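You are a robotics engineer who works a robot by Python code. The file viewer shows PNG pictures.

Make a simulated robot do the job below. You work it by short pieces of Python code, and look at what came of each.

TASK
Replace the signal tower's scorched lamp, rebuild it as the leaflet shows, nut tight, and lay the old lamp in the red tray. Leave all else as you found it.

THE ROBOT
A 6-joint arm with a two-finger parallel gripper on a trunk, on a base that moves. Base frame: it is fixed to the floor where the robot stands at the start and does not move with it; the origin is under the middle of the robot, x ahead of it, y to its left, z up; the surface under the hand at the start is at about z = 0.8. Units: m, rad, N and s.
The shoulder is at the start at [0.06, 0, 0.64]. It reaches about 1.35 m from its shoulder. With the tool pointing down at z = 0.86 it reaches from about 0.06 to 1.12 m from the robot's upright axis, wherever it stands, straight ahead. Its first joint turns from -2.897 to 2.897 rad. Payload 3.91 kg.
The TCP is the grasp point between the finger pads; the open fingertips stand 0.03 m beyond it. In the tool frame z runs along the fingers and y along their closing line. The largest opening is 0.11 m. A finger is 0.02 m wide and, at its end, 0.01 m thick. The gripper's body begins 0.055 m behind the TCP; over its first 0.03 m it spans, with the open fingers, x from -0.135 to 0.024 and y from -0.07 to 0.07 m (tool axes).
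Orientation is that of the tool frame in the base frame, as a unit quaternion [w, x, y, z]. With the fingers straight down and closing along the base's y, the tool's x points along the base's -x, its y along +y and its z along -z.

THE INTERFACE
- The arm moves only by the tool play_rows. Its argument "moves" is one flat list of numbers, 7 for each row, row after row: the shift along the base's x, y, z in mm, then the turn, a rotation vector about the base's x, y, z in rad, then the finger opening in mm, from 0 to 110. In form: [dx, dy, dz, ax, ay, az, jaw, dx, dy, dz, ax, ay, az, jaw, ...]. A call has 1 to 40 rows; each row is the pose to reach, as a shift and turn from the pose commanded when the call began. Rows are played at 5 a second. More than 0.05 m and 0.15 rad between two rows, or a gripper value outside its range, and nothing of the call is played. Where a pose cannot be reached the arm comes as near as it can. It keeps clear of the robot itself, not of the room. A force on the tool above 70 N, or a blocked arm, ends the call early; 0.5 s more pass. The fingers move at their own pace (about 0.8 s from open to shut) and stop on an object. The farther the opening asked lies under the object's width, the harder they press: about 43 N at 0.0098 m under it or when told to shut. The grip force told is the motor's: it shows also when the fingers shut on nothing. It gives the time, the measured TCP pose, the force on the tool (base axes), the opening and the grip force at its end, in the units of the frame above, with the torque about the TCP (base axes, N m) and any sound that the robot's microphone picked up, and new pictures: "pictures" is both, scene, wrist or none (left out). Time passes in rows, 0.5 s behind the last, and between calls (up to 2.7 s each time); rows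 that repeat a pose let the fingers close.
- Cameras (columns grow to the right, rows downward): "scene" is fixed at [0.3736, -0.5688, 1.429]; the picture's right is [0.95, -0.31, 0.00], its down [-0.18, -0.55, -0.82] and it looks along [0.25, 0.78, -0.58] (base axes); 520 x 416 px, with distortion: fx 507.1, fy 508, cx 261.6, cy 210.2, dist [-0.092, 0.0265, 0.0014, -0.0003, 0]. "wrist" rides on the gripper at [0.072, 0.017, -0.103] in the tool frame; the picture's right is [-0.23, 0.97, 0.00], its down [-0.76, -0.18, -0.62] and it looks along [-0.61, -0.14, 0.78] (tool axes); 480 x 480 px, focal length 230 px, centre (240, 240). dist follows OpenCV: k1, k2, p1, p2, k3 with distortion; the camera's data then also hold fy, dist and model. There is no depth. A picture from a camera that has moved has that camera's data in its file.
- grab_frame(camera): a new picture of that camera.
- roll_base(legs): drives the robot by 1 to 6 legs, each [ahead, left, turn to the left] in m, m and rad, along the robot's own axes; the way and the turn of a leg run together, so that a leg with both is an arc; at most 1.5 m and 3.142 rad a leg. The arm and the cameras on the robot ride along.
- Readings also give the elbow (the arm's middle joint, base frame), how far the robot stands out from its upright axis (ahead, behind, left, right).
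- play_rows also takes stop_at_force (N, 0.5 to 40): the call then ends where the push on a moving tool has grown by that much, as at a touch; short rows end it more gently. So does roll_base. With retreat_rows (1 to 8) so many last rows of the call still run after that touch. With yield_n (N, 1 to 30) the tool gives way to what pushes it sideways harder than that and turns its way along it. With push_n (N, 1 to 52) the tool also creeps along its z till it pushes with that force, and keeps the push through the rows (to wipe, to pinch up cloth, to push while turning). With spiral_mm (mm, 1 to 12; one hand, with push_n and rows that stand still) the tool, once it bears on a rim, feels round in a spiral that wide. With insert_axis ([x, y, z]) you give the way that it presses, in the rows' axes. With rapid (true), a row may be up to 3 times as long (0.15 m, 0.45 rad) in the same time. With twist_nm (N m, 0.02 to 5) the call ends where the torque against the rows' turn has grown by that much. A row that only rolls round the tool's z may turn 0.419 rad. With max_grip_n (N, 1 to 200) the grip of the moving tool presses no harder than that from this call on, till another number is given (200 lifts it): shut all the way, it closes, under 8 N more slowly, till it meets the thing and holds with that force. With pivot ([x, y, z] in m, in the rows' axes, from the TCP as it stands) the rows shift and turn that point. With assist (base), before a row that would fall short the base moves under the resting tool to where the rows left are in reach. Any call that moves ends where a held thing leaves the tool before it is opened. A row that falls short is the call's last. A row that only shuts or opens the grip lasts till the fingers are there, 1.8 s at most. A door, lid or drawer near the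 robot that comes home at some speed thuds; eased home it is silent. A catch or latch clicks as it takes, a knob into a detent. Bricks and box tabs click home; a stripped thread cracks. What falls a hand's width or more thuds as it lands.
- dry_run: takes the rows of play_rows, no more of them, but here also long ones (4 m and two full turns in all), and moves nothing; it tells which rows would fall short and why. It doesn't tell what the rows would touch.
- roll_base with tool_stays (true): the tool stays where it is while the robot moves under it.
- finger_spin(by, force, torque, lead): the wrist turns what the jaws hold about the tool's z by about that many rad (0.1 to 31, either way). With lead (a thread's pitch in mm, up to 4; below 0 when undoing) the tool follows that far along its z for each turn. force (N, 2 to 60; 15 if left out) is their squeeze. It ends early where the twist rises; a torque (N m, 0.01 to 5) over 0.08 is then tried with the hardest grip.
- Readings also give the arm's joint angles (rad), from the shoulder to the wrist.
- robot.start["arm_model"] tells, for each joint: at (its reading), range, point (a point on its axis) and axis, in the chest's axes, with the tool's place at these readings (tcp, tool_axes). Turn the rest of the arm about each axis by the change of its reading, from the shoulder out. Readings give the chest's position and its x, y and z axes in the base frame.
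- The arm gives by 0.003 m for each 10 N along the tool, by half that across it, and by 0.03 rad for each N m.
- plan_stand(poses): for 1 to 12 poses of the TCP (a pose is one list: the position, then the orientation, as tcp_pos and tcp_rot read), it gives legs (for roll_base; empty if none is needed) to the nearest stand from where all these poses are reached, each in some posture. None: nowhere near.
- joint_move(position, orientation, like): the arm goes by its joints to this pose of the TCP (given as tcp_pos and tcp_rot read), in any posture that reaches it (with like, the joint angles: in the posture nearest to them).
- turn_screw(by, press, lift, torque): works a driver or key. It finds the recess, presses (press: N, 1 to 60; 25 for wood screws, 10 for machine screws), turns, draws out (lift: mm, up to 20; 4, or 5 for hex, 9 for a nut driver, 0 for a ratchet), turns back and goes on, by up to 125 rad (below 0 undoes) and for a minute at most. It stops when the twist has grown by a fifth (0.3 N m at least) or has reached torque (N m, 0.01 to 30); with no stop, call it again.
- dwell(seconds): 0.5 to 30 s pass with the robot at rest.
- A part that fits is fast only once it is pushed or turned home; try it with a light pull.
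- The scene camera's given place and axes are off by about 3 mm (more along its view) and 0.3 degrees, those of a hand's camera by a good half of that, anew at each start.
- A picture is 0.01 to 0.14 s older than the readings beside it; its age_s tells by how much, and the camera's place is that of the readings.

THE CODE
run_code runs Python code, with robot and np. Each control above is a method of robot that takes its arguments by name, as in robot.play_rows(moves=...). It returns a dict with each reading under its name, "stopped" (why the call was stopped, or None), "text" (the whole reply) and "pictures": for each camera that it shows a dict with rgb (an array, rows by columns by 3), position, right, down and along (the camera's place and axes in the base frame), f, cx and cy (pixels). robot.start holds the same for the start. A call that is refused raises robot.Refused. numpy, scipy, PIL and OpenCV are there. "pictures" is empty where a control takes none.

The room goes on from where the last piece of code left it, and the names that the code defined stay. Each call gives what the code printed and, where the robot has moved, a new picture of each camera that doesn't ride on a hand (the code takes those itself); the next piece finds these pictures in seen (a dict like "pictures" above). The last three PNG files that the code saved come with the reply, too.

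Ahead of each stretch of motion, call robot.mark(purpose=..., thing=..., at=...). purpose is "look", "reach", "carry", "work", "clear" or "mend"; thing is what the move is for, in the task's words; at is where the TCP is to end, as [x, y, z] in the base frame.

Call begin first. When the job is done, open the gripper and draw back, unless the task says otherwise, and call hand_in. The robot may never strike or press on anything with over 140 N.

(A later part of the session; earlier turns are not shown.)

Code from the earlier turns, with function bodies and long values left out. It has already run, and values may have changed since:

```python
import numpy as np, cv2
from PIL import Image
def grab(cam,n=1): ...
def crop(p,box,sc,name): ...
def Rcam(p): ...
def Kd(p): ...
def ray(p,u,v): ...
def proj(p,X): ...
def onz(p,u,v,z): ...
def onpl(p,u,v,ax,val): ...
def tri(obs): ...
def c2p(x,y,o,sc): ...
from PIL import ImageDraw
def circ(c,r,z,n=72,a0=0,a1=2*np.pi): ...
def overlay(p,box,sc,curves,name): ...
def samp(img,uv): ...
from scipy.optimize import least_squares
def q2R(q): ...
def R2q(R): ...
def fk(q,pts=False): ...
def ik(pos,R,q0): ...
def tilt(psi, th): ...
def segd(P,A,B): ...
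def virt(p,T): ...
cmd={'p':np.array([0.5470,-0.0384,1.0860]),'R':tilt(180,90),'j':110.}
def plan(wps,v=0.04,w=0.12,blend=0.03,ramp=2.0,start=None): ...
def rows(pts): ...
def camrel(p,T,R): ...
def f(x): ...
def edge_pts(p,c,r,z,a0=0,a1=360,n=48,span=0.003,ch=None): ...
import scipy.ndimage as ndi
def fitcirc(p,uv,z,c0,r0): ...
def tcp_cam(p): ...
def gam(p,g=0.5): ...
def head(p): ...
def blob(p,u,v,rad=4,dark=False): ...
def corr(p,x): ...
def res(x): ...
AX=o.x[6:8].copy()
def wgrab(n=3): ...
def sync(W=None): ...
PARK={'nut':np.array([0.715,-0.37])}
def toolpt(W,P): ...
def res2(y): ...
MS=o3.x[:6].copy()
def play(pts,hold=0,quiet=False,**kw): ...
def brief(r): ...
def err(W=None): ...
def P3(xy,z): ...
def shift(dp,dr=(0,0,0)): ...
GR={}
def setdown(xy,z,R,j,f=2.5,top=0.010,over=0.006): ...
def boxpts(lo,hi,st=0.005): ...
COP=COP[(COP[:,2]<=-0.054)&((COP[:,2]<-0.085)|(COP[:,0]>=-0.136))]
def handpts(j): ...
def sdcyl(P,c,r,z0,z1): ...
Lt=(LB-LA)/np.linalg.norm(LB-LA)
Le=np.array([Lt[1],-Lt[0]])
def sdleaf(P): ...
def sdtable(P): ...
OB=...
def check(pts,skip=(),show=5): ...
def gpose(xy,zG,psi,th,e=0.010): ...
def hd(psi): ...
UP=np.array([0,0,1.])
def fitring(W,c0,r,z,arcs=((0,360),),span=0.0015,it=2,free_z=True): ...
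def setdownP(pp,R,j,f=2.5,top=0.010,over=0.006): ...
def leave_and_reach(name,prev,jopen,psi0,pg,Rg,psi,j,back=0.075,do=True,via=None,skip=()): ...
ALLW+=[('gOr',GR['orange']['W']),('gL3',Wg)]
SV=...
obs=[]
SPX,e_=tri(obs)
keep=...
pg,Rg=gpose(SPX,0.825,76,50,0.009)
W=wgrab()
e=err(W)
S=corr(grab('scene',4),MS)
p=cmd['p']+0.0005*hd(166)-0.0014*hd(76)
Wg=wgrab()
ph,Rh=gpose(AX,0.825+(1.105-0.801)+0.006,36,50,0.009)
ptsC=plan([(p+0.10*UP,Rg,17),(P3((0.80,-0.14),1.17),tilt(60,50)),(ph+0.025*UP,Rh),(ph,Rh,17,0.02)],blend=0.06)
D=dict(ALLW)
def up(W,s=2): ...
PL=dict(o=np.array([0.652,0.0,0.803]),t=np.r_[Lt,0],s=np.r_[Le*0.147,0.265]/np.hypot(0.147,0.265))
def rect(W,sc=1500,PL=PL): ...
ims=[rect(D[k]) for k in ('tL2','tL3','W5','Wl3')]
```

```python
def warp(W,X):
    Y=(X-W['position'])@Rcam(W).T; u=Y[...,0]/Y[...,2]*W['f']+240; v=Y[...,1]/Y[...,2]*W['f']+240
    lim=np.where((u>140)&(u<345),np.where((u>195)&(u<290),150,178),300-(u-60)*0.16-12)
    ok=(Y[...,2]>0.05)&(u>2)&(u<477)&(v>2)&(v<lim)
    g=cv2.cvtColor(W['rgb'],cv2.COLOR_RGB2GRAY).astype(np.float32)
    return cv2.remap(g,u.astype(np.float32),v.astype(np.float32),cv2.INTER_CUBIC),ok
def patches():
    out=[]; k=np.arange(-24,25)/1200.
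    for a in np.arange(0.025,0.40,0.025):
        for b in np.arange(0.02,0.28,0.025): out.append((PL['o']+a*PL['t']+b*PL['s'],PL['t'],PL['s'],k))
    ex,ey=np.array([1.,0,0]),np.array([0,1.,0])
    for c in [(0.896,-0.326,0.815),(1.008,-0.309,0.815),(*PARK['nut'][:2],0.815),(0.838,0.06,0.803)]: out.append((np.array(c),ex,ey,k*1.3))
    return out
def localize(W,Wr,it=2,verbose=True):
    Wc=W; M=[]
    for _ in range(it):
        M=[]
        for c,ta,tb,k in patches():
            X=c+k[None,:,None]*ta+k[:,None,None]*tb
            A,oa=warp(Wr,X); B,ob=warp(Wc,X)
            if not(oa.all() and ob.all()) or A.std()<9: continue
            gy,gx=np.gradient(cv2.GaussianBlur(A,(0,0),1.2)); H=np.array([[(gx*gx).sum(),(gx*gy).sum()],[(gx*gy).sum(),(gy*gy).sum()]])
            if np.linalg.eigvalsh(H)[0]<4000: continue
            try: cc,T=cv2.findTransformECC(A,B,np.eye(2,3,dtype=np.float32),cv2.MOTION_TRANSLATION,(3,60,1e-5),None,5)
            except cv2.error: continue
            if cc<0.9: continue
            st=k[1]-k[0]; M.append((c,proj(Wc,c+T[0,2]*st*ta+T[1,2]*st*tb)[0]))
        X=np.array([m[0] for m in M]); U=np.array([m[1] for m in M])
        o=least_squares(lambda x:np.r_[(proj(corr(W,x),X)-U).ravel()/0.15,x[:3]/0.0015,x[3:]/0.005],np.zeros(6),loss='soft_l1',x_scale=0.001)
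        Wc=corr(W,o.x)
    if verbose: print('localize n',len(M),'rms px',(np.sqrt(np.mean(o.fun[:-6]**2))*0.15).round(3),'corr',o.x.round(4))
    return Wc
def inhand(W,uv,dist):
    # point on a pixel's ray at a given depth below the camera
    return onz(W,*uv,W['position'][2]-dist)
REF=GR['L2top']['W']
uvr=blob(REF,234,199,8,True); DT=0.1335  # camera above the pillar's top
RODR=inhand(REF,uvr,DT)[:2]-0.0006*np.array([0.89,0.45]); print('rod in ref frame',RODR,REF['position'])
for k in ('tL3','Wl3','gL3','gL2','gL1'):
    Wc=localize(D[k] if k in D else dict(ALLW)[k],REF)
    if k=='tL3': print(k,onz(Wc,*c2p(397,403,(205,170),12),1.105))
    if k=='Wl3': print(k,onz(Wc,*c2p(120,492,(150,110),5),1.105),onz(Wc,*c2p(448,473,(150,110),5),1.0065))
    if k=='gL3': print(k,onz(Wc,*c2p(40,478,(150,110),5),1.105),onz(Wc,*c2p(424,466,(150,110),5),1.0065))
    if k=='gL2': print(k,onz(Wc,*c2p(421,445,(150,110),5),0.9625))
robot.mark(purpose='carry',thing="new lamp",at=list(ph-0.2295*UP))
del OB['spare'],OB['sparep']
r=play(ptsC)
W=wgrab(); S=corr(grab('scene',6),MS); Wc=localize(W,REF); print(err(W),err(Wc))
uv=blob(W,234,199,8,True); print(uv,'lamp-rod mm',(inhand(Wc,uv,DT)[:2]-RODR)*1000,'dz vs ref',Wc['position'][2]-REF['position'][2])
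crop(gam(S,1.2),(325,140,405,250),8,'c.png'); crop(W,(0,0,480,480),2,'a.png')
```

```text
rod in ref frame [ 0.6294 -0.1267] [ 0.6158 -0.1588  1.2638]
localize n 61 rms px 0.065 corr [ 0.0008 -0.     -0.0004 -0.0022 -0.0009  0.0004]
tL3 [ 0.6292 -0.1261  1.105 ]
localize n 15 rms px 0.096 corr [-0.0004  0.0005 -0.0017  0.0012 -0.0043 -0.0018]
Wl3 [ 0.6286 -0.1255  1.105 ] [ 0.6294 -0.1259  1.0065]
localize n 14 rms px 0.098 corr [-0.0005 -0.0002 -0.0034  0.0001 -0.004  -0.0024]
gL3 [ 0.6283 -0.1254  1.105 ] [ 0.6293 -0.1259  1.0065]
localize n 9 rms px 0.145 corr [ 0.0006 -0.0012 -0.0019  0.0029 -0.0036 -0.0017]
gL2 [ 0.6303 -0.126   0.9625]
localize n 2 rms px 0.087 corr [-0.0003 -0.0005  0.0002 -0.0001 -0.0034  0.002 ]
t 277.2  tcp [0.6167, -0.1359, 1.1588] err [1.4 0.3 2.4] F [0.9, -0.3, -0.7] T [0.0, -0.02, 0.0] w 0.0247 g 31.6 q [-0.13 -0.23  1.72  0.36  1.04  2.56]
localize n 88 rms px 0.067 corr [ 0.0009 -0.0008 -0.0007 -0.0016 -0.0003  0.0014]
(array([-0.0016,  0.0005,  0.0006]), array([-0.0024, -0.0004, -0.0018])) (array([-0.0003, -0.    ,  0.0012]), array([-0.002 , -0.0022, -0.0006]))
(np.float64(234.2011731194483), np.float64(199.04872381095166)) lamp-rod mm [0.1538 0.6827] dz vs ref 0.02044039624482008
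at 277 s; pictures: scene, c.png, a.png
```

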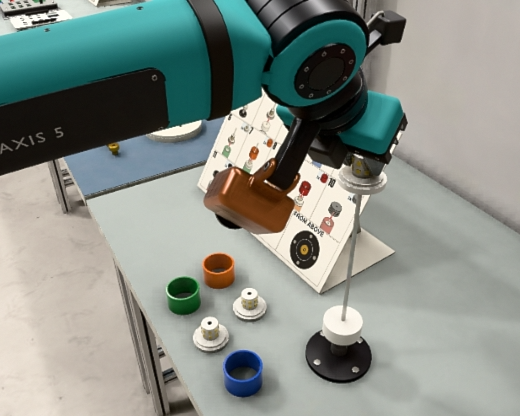

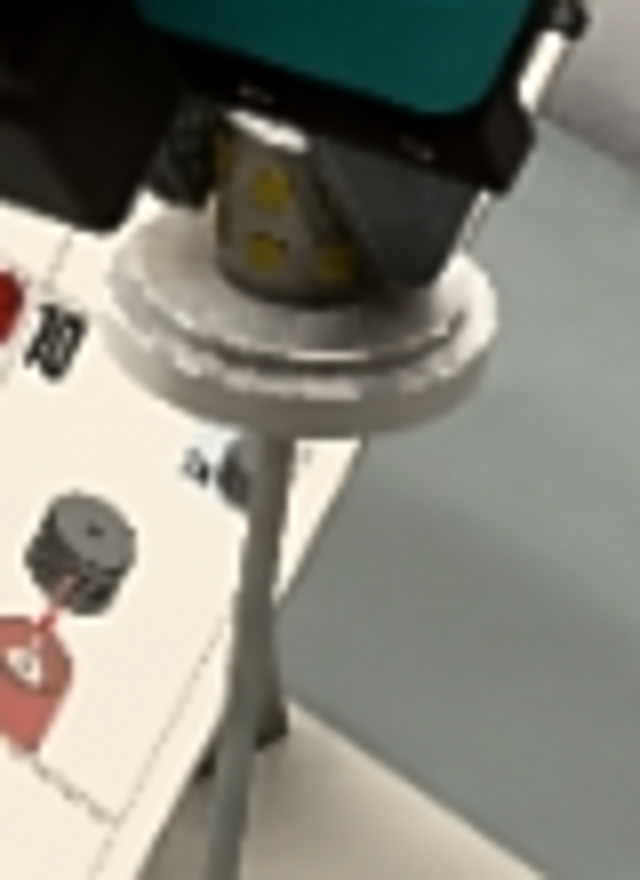

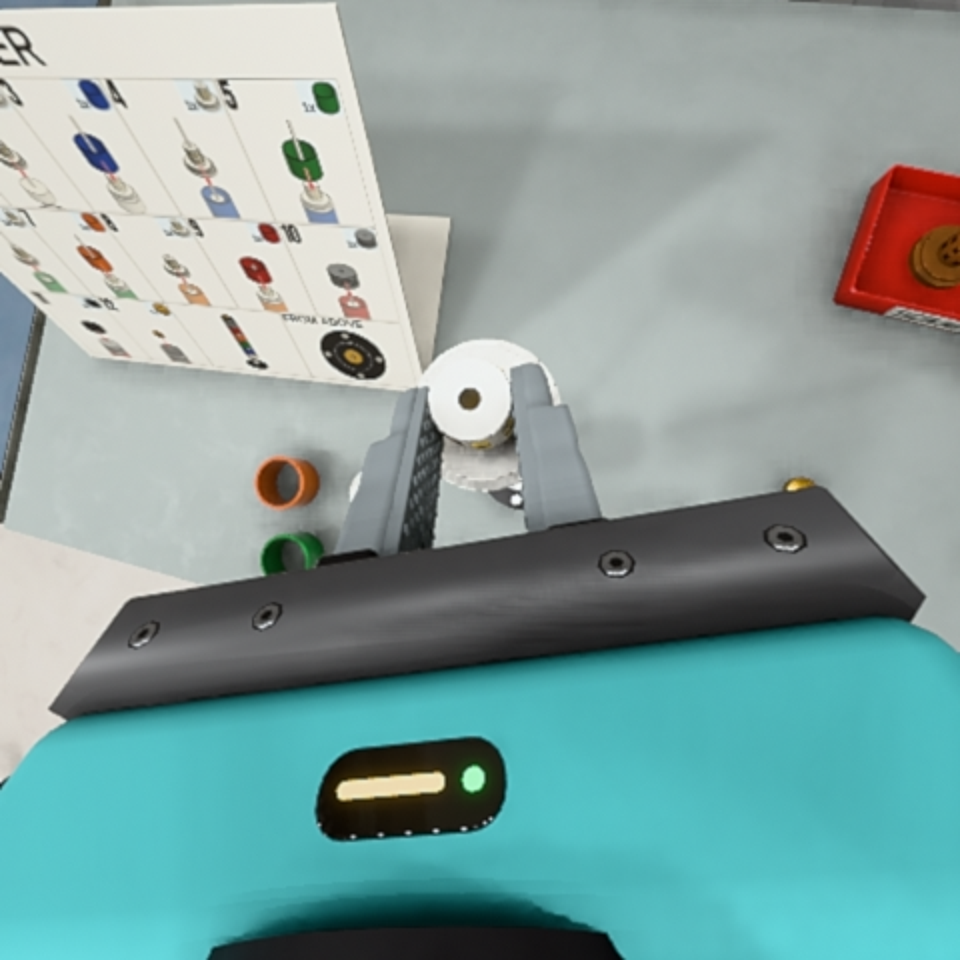

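```python
RODR=np.array([0.6292,-0.1262])
def thread(p,R,j,depth=0.024,f=4):
    return play([(p-dz*UP,R,j) for dz in np.arange(0.004,depth+1e-6,0.004)],stop_at_force=f)
p=cmd['p']+np.r_[RODR-inhand(Wc,uv,DT)[:2],0]; print(p-cmd['p'])
r=thread(p,Rh,17)
if not r['stopped']:
    seat=P3(p,0.926)
    r=play(plan([(seat+0.010*UP,Rh,17,0.028)]))
    W=wgrab(); overlay(W,(150,110,330,290),5,[circ(AX,0.0275,0.8985),circ(AX,0.0125,0.9295)],'a.png')
```

```text
[-0.0003 -0.0001  0.    ]
t 278.8 STOP: stopped in row 6: the force on the tool changed by as much as was asked; the commanded pos tcp [0.6163, -0.1379, 1.1454] err [ 1.3 -1.5  0. ] F [0.2, 2.1, 0.9] T [0.09, 0.01, 0.04] w 0.0247 g 32.4 q [-0.12 -0.24  1.75  0.37  1.02  2.54]
at 279 s; pictures: scene
```

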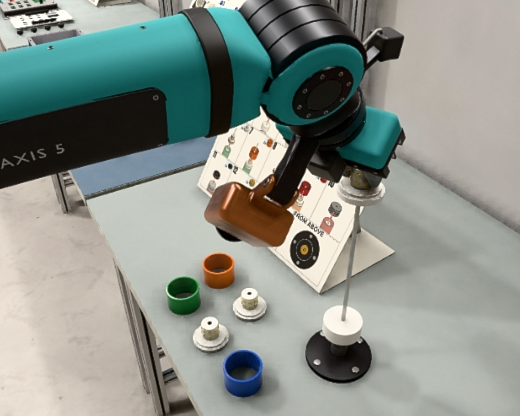

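```python
W=wgrab(); S=corr(grab('scene',6),MS); Wc=localize(W,REF); print(err(W),err(Wc))
uv=blob(W,234,199,8,True); print(uv,'lamp-rod mm',(inhand(Wc,uv,DT)[:2]-RODR)*1000,'dz vs ref',Wc['position'][2]-REF['position'][2])
crop(gam(S,1.2),(325,140,405,250),8,'c.png'); crop(W,(205,170,270,235),12,'b.png')
```

```text
localize n 89 rms px 0.065 corr [-0.0003 -0.0002 -0.0002 -0.0001 -0.0005  0.0023]
(array([-0.0004, -0.0015, -0.0019]), array([-0.0005, -0.0015, -0.0022])) (array([-0.0004, -0.0012, -0.0017]), array([-0.0008, -0.0021,  0.0001]))
(np.float64(234.18236007315164), np.float64(199.04301916783928)) lamp-rod mm [-0.0868 -1.1245] dz vs ref 0.006522435294577855
at 279 s; pictures: c.png, b.png
```

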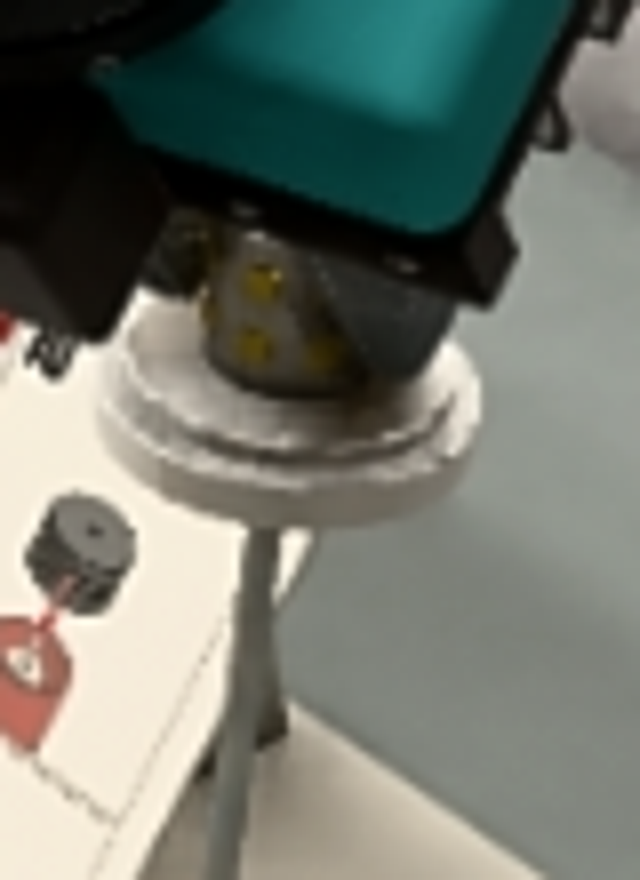

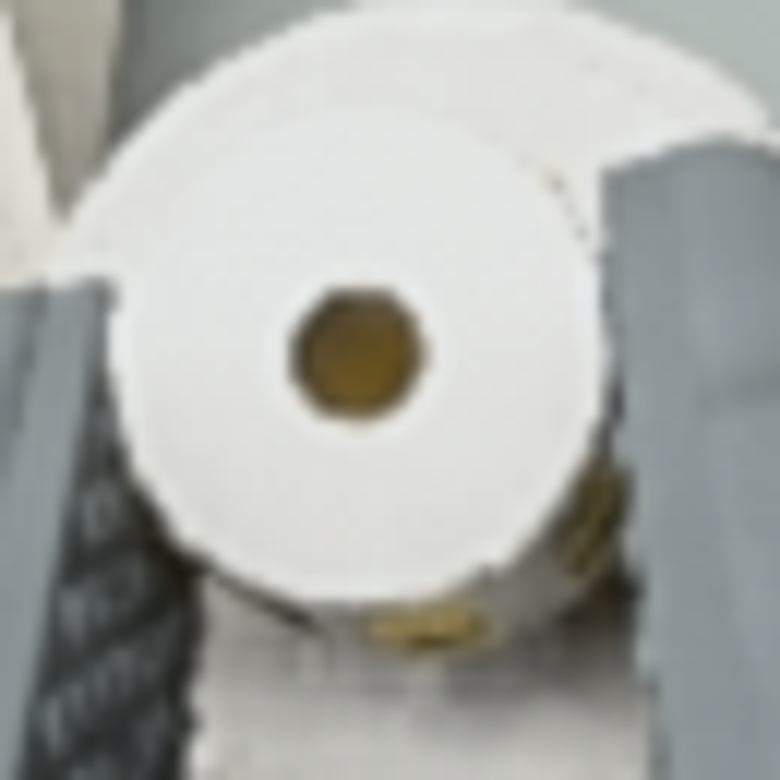

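```python
p=cmd['p']+[0,0.0012,0]
r=thread(p,Rh,17,depth=0.016,f=6)
if not r['stopped']:
    seat=P3(p,0.927)
    r=play(plan([(seat+0.010*UP,Rh,17,0.028)]))
    W=wgrab(); print(err(W)); overlay(W,(150,110,330,290),5,[circ(AX,0.0275,0.8985),circ(AX,0.0125,0.9295)],'a.png')
```

```text
t 279.9 STOP: stopped in row 3: the force on the tool changed by as much as was asked; the commanded pos tcp [0.6174, -0.1382, 1.1452] err [ 2.4 -1.8 -0.2] F [-1.4, 0.7, 0.9] T [0.0, 0.02, 0.04] w 0.0247 g 31.9 q [-0.12 -0.23  1.75  0.37  1.02  2.54]
at 280 s; pictures: scene
```

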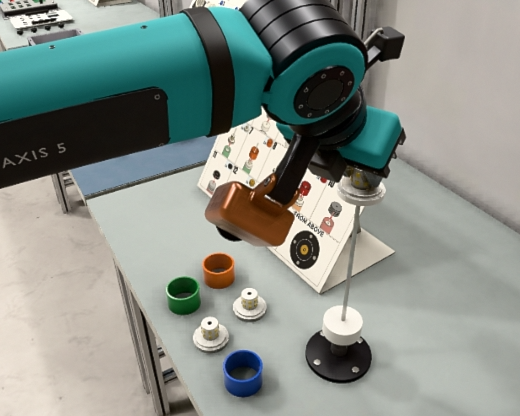

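```python
def look(tag=''):
    W=wgrab(); Wc=localize(W,REF,verbose=False); uv=blob(W,234,199,8,True); d=inhand(Wc,uv,DT)[:2]-RODR
    print(tag,'lamp-rod mm',(d*1000).round(2),'tcp',tcp_cam(Wc)[0],'err',*[x.round(4) for x in err(Wc)],np.round(uv,2)); return d,Wc
d,Wc=look(); print(cmd['p'])
S=corr(grab('scene',6),MS)
Sb=GR['L2top']['S']
A=[]
for s_ in (Sb,S):
    im=crop(gam(s_,1.3),(332,165,396,225),14,'a.png'); dr=ImageDraw.Draw(im)
    for z in (1.105,):
        for q in (proj(s_,circ(AX,0.003,z,24))+0.5-(332,165))*14: dr.ellipse([q[0]-1,q[1]-1,q[0]+1,q[1]+1],fill=(255,0,255))
    for q in (proj(s_,circ(AX,0.0275,1.0926 if s_ is Sb else 1.0992))+0.5-(332,165))*14: dr.ellipse([q[0]-1,q[1]-1,q[0]+1,q[1]+1],fill=(255,0,255))
    A.append(np.array(im))
Image.fromarray(np.hstack(A)).save('a.png')
```

```text
lamp-rod mm [ 0.56 -0.84] tcp [ 0.6153 -0.1373  1.1437] err [ 0.0003 -0.0009 -0.0017] [-0.0011 -0.0001 -0.    ] [234.19 199.05]
[ 0.615  -0.1364  1.1454]
at 280 s; pictures: a.png
```

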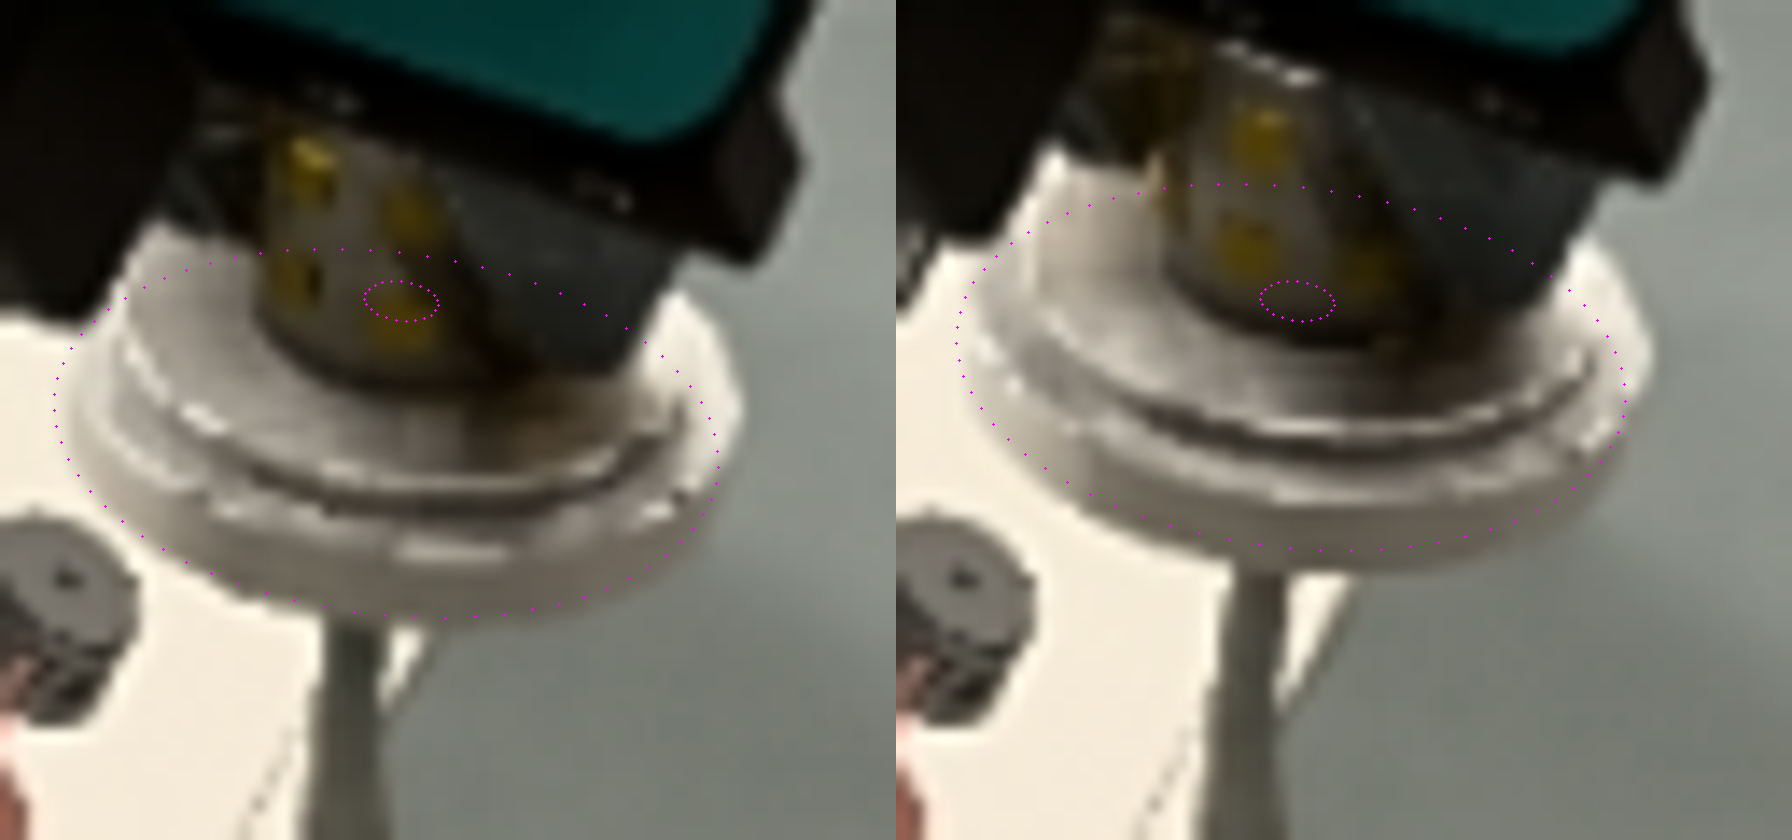

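```python
p=cmd['p']+[-0.0006,0.0008,0.0003]
r=play([(p,Rh,17)]); d,Wc=look()
```

```text
t 280.9  tcp [0.6157, -0.1339, 1.1441] err [ 1.3  1.7 -1.6] F [0.1, -0.4, 0.4] T [-0.04, -0.06, -0.02] w 0.0247 g 32.7 q [-0.13 -0.24  1.75  0.37  1.02  2.55]
 lamp-rod mm [-0.03  0.66] tcp [ 0.6147 -0.1357  1.1436] err [ 0.0003 -0.0001 -0.0021] [-0.0033 -0.0023 -0.0012] [234.21 199.07]
at 281 s; pictures: scene
```

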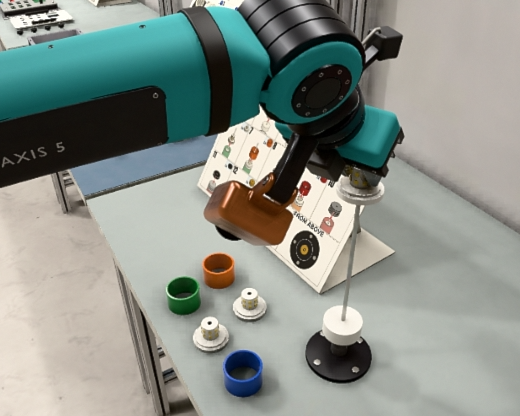

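```python
p=cmd['p']+[0,-0.0003,0]
r=thread(p,Rh,17,depth=0.016,f=6); d,Wc=look()
```

```text
t 281.9 STOP: stopped in row 3: the force on the tool changed by as much as was asked; the commanded pos tcp [0.6154, -0.1339, 1.1441] err [ 1.   1.8 -0.1] F [-1.1, -1.1, 0.8] T [-0.02, -0.05, -0.02] w 0.0247 g 31.8 q [-0.13 -0.24  1.75  0.37  1.02  2.55]
 lamp-rod mm [-0.27  0.79] tcp [ 0.6144 -0.1356  1.1436] err [ 0.      0.0001 -0.0006] [-0.0037 -0.0015 -0.0013] [234.19 199.04]
at 282 s; pictures: scene
```

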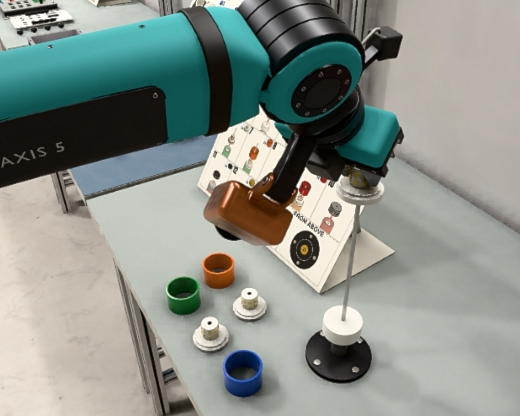

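```python
robot.mark(purpose='work',thing="new lamp",at=list(P3(cmd['p'],0.926)))
p=cmd['p']+[0,-0.0008,0]
r=robot.play_rows(moves=rows([(p,Rh,17)]*3),push_n=8,spiral_mm=2,insert_axis=[0,0,-1]); print(r['text'])
cmd['p']=p
d,Wc=look()
```

```text
time: 289.9
tcp_pos: [0.6153, -0.1351, 1.0655]
tcp_rot: [-0.115, 0.891, 0.289, 0.331]
contact_force: [-0.1, -1.7, -0.2]
mean force: [0.2, -0.63, -0.03]
ft_torque: [-0.04, 0.0, 0.02]
gripper_width: 0.0247
grip_force: 32.1
joint angles: [-0.115, -0.246, 0.0, 1.911, 0.443, 0.883, 2.45]
elbow: [-0.0384, -0.2811, 1.2246]
joints allow a turn about the tool's z of: [0.524, -5.411]
the tool went since the first touch: [0.0004, -0.001, -0.0797]
robot x, y, heading: [0.0036, -0.268, 0.005]
stands out: [0.651, 0.305, 0.305, 0.305]
chest position: [0.0621, -0.2712, 0.6394]
chest axes: [[1.0, 0.002, -0.0019], [-0.002, 1.0, -0.0001], [0.0019, 0.0001, 1.0]]
 lamp-rod mm [-0.35 -0.24] tcp [ 0.6146 -0.1367  1.0653] err [ 0.0002 -0.0003 -0.0789] [ 0.0152 -0.0065  0.0058] [234.37 199.71]
at 290 s; pictures: scene
```

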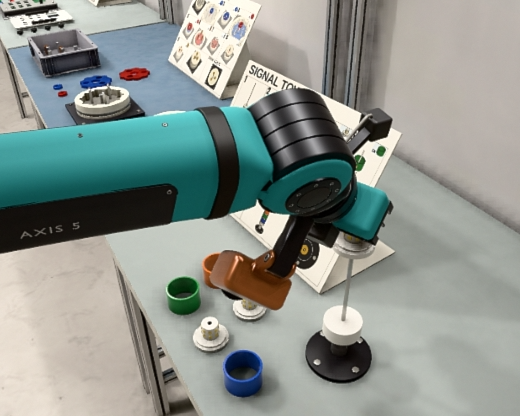

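```python
def square(Wc,uv,Rt,drop=0.018,dist=DT):
    # resync, and give the TCP's xy that keeps the held part's axis where it is once the hand is at Rt
    T,R=tcp_cam(Wc); cmd.update(p=T,R=R)
    A=inhand(Wc,uv,dist)-drop*UP; a=R.inv().apply(A-T); return A-Rt.apply(a)
uv=blob(Wc,234,199,8,True)
p=square(Wc,uv,Rh); print(p,cmd['p'])
seat=P3(p,0.926)
robot.mark(purpose='carry',thing="new lamp",at=list(seat))
r=play(plan([(p-0.03*UP,Rh,17,0.028),(seat+0.010*UP,Rh,17,0.028)]))
W=wgrab(); print(err(W)); overlay(W,(150,110,330,290),5,[circ(AX,0.0275,0.8985),circ(AX,0.0125,0.9295)],'a.png')
```

```text
[ 0.6147 -0.1363  1.0655] [ 0.6146 -0.1367  1.0653]
t 292.0  tcp [0.6157, -0.1369, 0.9346] err [ 1.  -0.6 -1.4] F [0.1, -0.4, 0.3] T [-0.01, -0.03, -0.03] w 0.0247 g 31.9 q [-0.12 -0.22  2.12  0.54  0.68  2.31]
(array([-0.0001,  0.0011, -0.0019]), array([0.0079, 0.0072, 0.0039]))
at 292 s; pictures: scene, a.png
```

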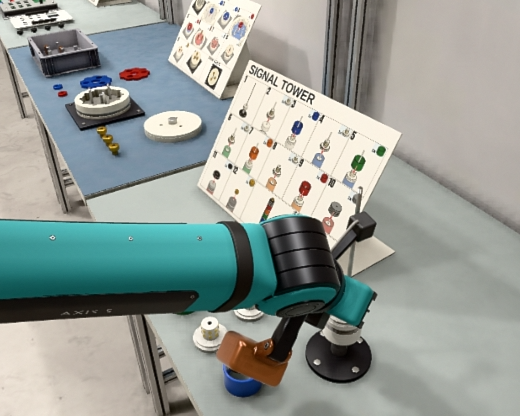

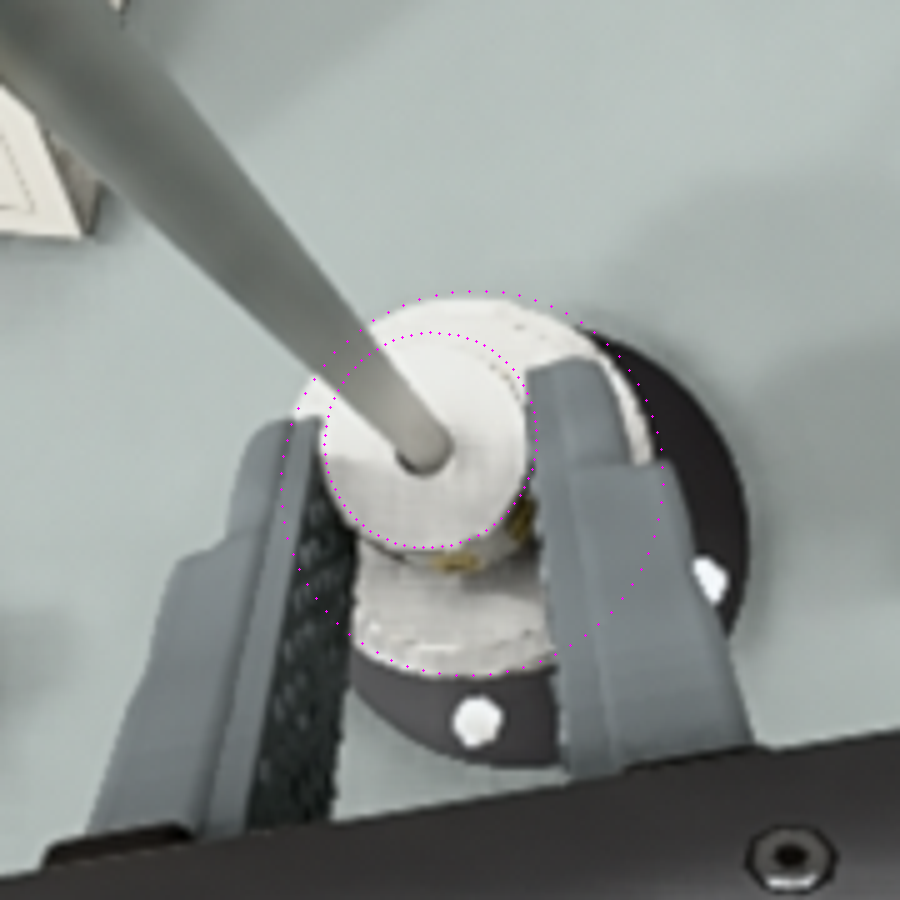

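```python
r=setdownP(seat+0.001*UP,Rh,17,f=5,top=0.009,over=0.007)
W=wgrab(); print(tcp_cam(W)[0],'old lamp was gripped at',GR['L1']['tcp'][0],err(W))
shift((0,0,-0.0008),(0.004,0.003,0.001))
OB['stack']=(AX,0.0275,0.8,0.893); OB['pillar']=(AX,0.0125,0.8,0.9195)
def fetch(name,prev,jopen,key,j,psi,do=True,back=0.05,psi0=36,via=None,dz=0.0):
    pg=PARK[key]['tcp'][0]*0.5+PARK[key]['cmd']['p']*0.5+dz*UP; Rg=PARK[key]['cmd']['R']
    w=[(cmd['p']-back*hd(psi0)+0.02*UP,None,jopen)]+(via or [])+[(pg+0.075*UP-0.008*hd(psi),Rg,j+2),(pg+0.03*UP,Rg,j+2),(pg,Rg,j,0.025)]
    pts=plan(w,blend=0.035,start=dict(cmd,j=float(jopen))); check(pts,show=6)
    if not do: return pts
    robot.mark(purpose='clear',thing=prev,at=list(w[0][0]))
    play([(cmd['p'],cmd['R'],jopen)],quiet=True)
    robot.mark(purpose='reach',thing=name,at=list(pg))
    return play(pts)
_=fetch('blue lens','new lamp',44,'blue',70,42,do=False)
```

```text
t 293.5 STOP: stopped in row 5: the force on the tool changed by as much as was asked; the commanded pos tcp [0.6164, -0.1359, 0.9279] err [1.7 0.4 0. ] F [1.2, 0.7, 2.0] T [-0.04, -0.05, -0.04] w 0.0247 g 31.7 q [-0.12 -0.21  2.13  0.55  0.66  2.3 ]
[ 0.614  -0.1364  0.9257] old lamp was gripped at [ 0.6157 -0.1348  0.9258] (array([-0.0007, -0.0001, -0.0022]), array([0.0066, 0.0023, 0.0039]))
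9 rows; q [-0.15 -0.47  0.    2.14  0.54  0.61  2.09] [-0.08 -0.22  0.    2.45  0.67  0.75  2.3 ]
   [(('fing', 'blue'), 7, 8), (('fing', 'stack'), 8, 0), (('fing', 'pillar'), 9, 0), (('fing', 'table'), 11, 8), (('fing', 'rod'), 19, 0), (('cam', 'rod'), 23, 0)]
at 294 s; pictures: scene
```

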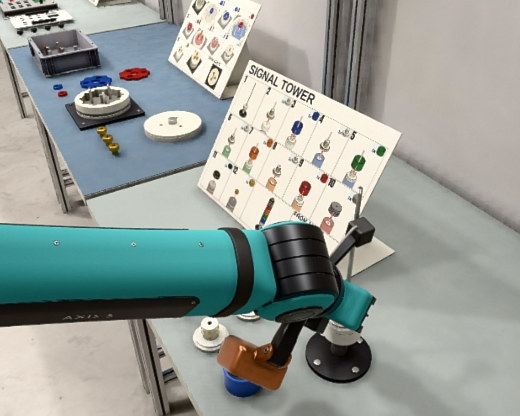

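```python
r=fetch('blue lens','new lamp',44,'blue',70,42)
W=wgrab(); print(err(W))
def relshift(W,Wr,box,dist):
    # how far the hand must move so that the part looks as in the reference picture
    x0,y0,x1,y1=box
    A=Wr['rgb'].astype(np.float32); B=W['rgb'].astype(np.float32)
    best=None
    T=A[y0:y1,x0:x1]; res=cv2.matchTemplate(B[y0-14:y1+14,x0-14:x1+14],T,cv2.TM_CCOEFF_NORMED); iy,ix=np.unravel_index(res.argmax(),res.shape)
    def sub(a,b,c): return 0.5*(a-c)/(a-2*b+c)
    du=ix-14+sub(*res[iy,ix-1:ix+2]); dv=iy-14+sub(*res[iy-1:iy+2,ix]); c=np.array([(x0+x1)/2,(y0+y1)/2])
    d=inhand(W,c+[du,dv],dist)-inhand(W,c,dist); print('px',round(du,2),round(dv,2),'ncc',res.max().round(3),'move mm',(d*1000).round(2)); return d
d=relshift(W,PARK['blue']['W'],(200,146,272,250),0.131)
Image.fromarray(np.hstack([np.array(crop(w_,(160,130,320,280),5,'a.png')) for w_ in (PARK['blue']['W'],W)])).save('a.png')
S=corr(grab('scene',4),MS); crop(gam(S,1.0),(290,260,400,390),7,'b.png')
```

```text
9 rows; q [-0.15 -0.47  0.    2.14  0.54  0.61  2.09] [-0.08 -0.22  0.    2.45  0.67  0.75  2.3 ]
   [(('fing', 'blue'), 7, 8), (('fing', 'stack'), 8, 0), (('fing', 'pillar'), 9, 0), (('fing', 'table'), 11, 8), (('fing', 'rod'), 19, 0), (('cam', 'rod'), 23, 0)]
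t 296.7  tcp [0.4659, -0.1365, 0.8406] err [-0.  -0.  -0.4] F [-0.5, -0.4, 0.2] T [0.0, 0.01, -0.01] w 0.0703 g 0.0 q [-0.15 -0.42  2.45  0.67  0.61  2.1 ]
(array([-0.0015,  0.0009, -0.0007]), array([-0.0004,  0.0008,  0.0003]))
px 2.19 -1.28 ncc 0.979 move mm [ 1.27 -0.72  0.  ]
at 297 s; pictures: scene, a.png, b.png
```

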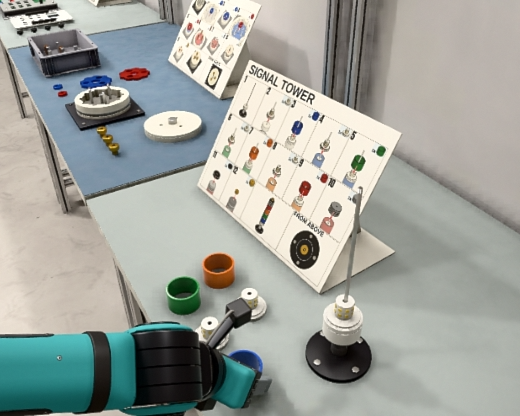

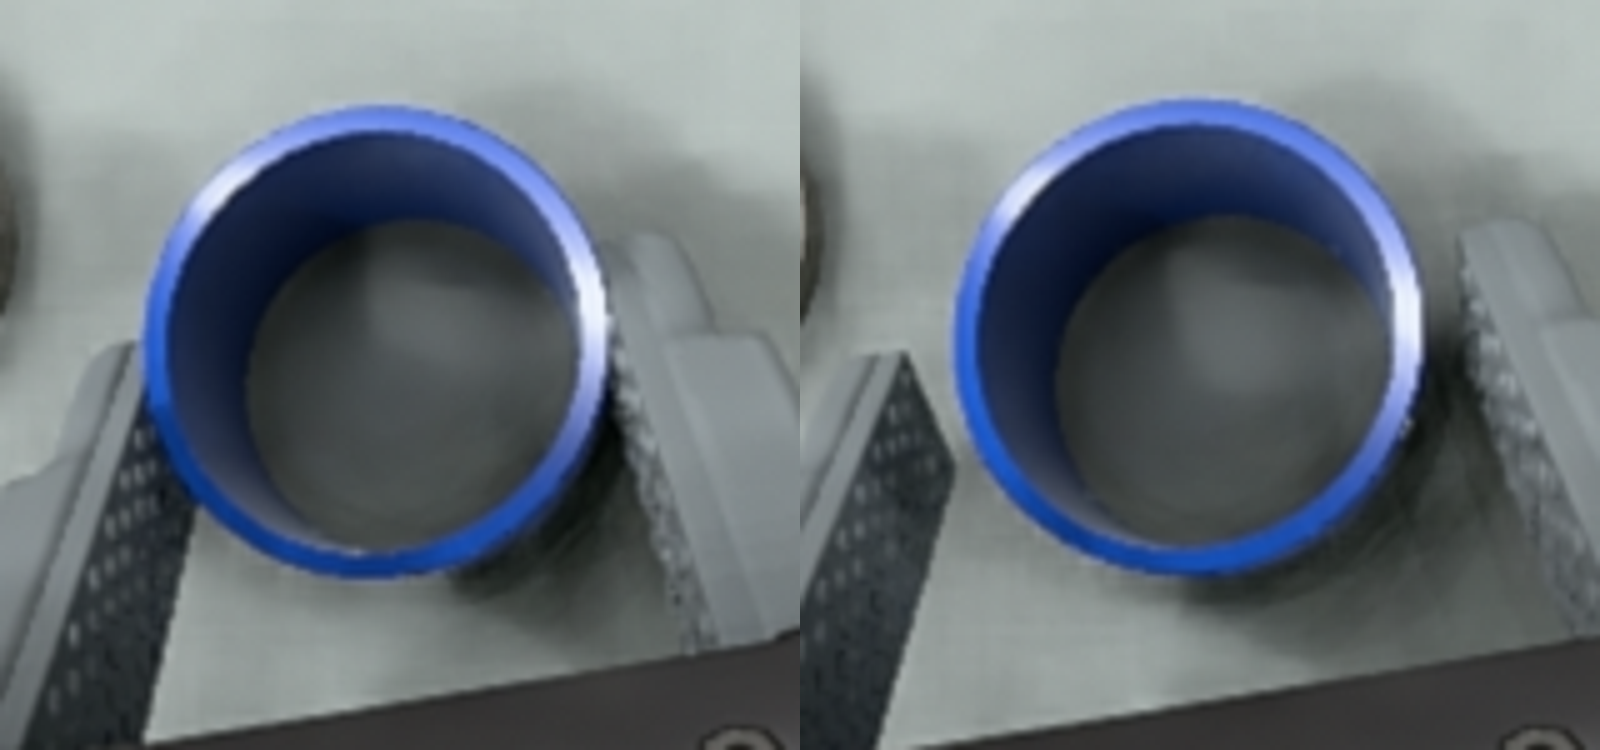

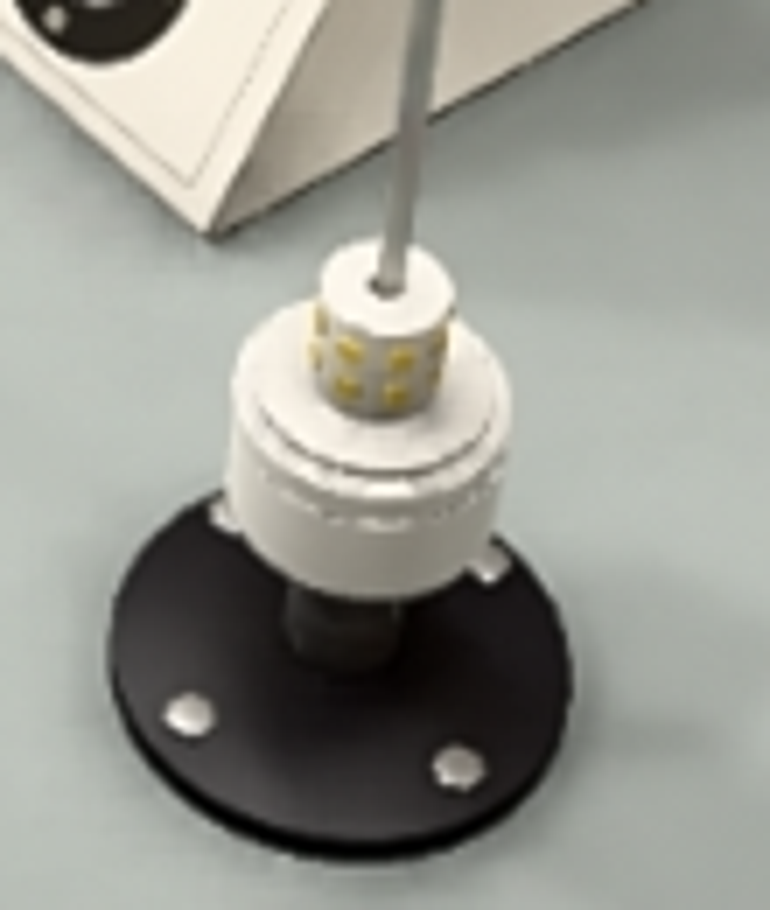

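```python
def grip(d,j0,j):
    p=cmd['p']+np.r_[d[:2],0]; return play([(p,cmd['R'],j0),(p,cmd['R'],j)],hold=2)
r=grip(d,65,48); Wg=wgrab(); dd=relshift(Wg,PARK['blue']['W'],(200,146,272,250),0.131); zg=tcp_cam(Wg)[0][2]; print(zg,cmd['p'])
del OB['blue']
pg,Rg=gpose(AX,0.9095,36,50,0.010); seat=pg-np.r_[dd[:2],0]; seat[2]=cmd['p'][2]+0.088
ptsC=plan([(P3(cmd['p'],1.19),None,48),(P3(seat,1.19),Rg),(P3(seat,1.10),Rg),(seat+0.010*UP,Rg,48,0.032)],blend=0.035); check(ptsC,show=6)
robot.mark(purpose='carry',thing="blue lens",at=list(seat))
r=play(ptsC)
W=wgrab(); print(err(W))
Image.fromarray(np.hstack([np.array(crop(w_,(175,140,295,260),7,'a.png')) for w_ in (GR['blue']['W'],W)])).save('a.png')
```

```text
t 297.8  tcp [0.4675, -0.1367, 0.8407] err [ 0.3  0.5 -0.3] F [-0.12, 0.07, -0.05] T [-0.01, 0.02, 0.0] w 0.0548 g 29.0 q [-0.14 -0.42  2.45  0.67  0.61  2.09]
px -0.31 -0.92 ncc 0.994 move mm [0.36 0.44 0.  ]
0.8391903093981218 [ 0.4672 -0.1372  0.841 ]
22 rows; q [-0.14 -0.49  0.    1.69  0.36  0.63  2.11] [-0.13 -0.21  0.    2.44  0.66  1.17  2.56]
   [(('fing', 'pillar'), 11, 21), (('cam', 'rod'), 14, 19), (('fing', 'stack'), 17, 21), (('fing', 'table'), 20, 0), (('fing', 'rod'), 21, 14), (('cop', 'table'), 30, 0)]
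t 302.8  tcp [0.6162, -0.1374, 0.9417] err [ 0.4 -1.3  2.7] F [-0.3, 0.6, -1.1] T [0.03, -0.02, -0.01] w 0.0548 g 28.8 q [-0.12 -0.22  2.11  0.52  0.68  2.33]
(array([ 0.0006, -0.0008,  0.0003]), array([ 0.0035,  0.0026, -0.0009]))
at 303 s; pictures: scene, a.png
```

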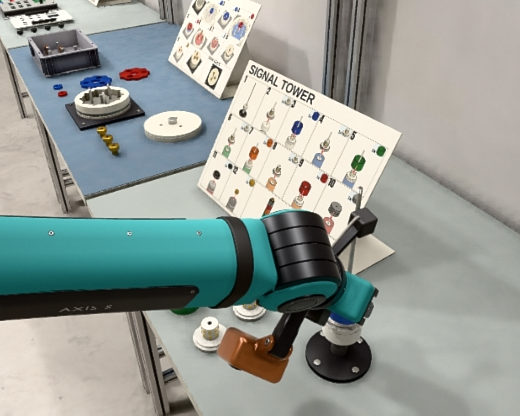

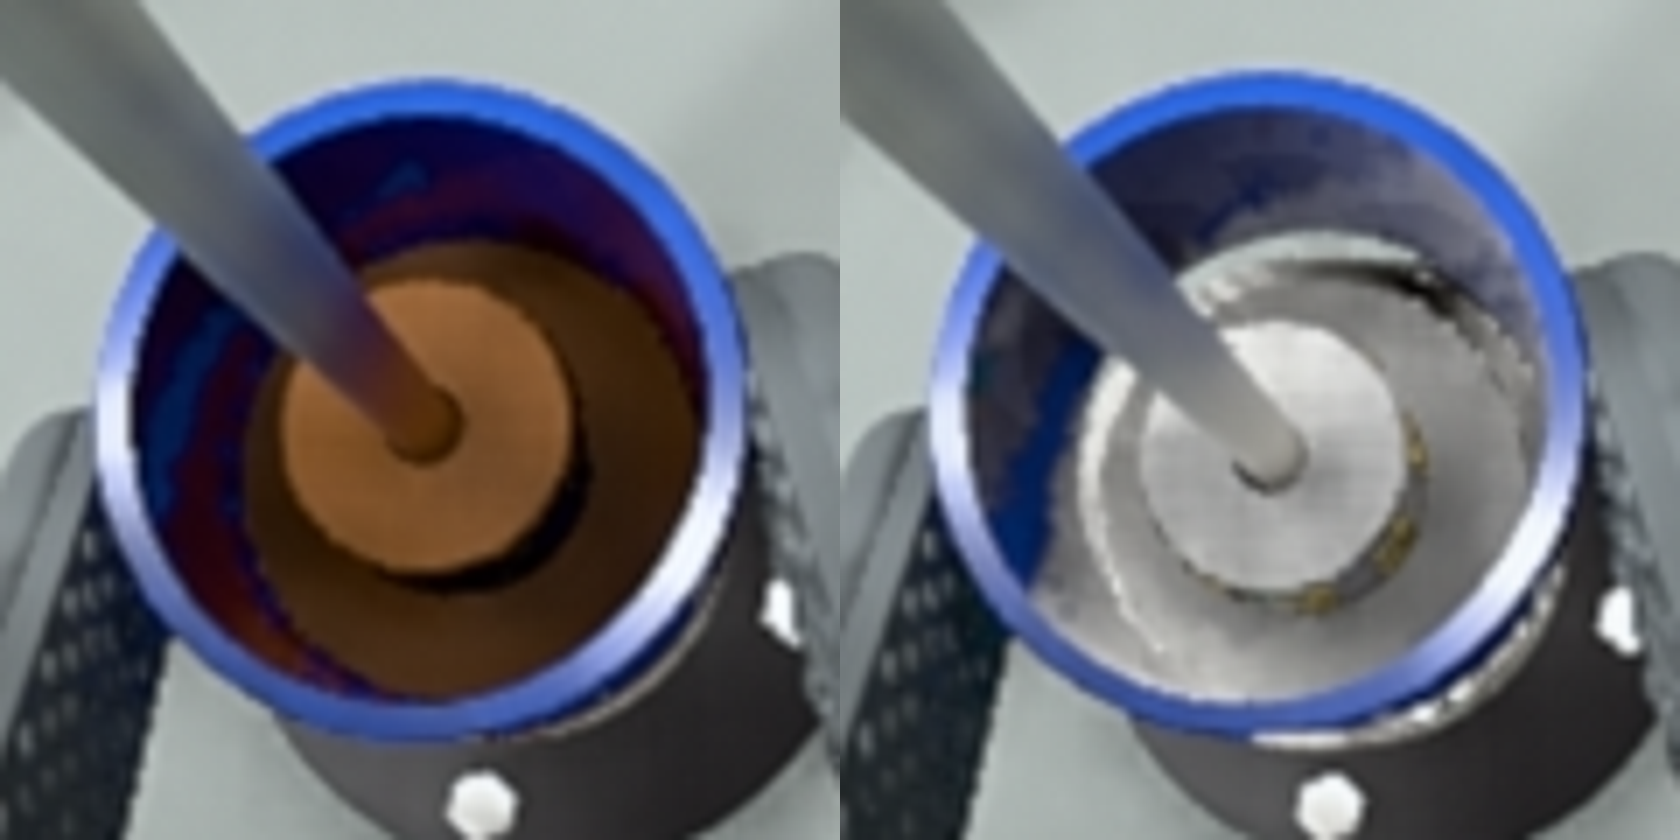

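```python
def ring_rel(W,uv0,dist,r,arcs,span=0.0011):
    z=W['position'][2]-dist; c=inhand(W,uv0,dist); x,q=fitring(W,c,r,z,arcs=arcs,span=span); return x[:2]-W['position'][:2],x[2],q
def lens_off(W,uvl,uvp,up,dl=0.1295,arcs=((-30,60),(110,150),(175,250))):
    L,rl,q=ring_rel(W,uvl,dl,0.0272,arcs); P,rp,q2=ring_rel(W,uvp,dl+0.0065+up,0.0123,((-100,50),(110,240)),0.001)
    print('lens r',round(rl,4),'pillar r',round(rp,4),'fit',round(q*1e3,2),round(q2*1e3,2),'lens-lamp mm',((L-P)*1000).round(2)); return L-P
d0=lens_off(GR['blue']['W'],c2p(420,408,(175,140),7),c2p(427,425,(175,140),7),0)
d1=lens_off(W,c2p(420,402,(175,140),7),c2p(433,456,(175,140),7),0.011)
```

```text
lens r 0.0271 pillar r 0.0125 fit 0.07 0.06 lens-lamp mm [ 0.15 -0.01]
lens r 0.0274 pillar r 0.0124 fit 0.12 0.11 lens-lamp mm [ 1.6  -0.64]
at 303 s; pictures: none, as the robot has not moved
```

```python
def seat_lens(d,R,j,depth=0.018,f=4):
    p=cmd['p']-np.r_[d,0]
    return play([(p-dz*UP,R,j) for dz in np.r_[0.001,np.arange(0.003,depth,0.003)]],stop_at_force=f)
r=seat_lens(d1-d0*0.5,Rg,48)
W=wgrab(); print(tcp_cam(W)[0],'was',GR['blue']['tcp'][0],cmd['p'])
d1=lens_off(W,c2p(420,402,(175,140),7),c2p(427,425,(175,140),7),0.0)
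Image.fromarray(np.hstack([np.array(crop(w_,(175,140,295,260),7,'a.png')) for w_ in (GR['blue']['W'],W)])).save('a.png')
```

```text
t 304.4 STOP: stopped in row 6: the force on the tool changed by as much as was asked; the commanded pos tcp [0.6156, -0.1358, 0.9341] err [ 1.4 -0.3  0. ] F [-0.5, -1.0, 1.2] T [-0.04, -0.03, -0.03] w 0.0548 g 28.6 q [-0.13 -0.22  2.12  0.52  0.66  2.32]
[ 0.6141 -0.135   0.9301] was [ 0.6142 -0.1353  0.9286] [ 0.6142 -0.1355  0.9341]
lens r 0.0272 pillar r 0.0122 fit 0.08 0.09 lens-lamp mm [0.   1.91]
at 304 s; pictures: scene, a.png
```

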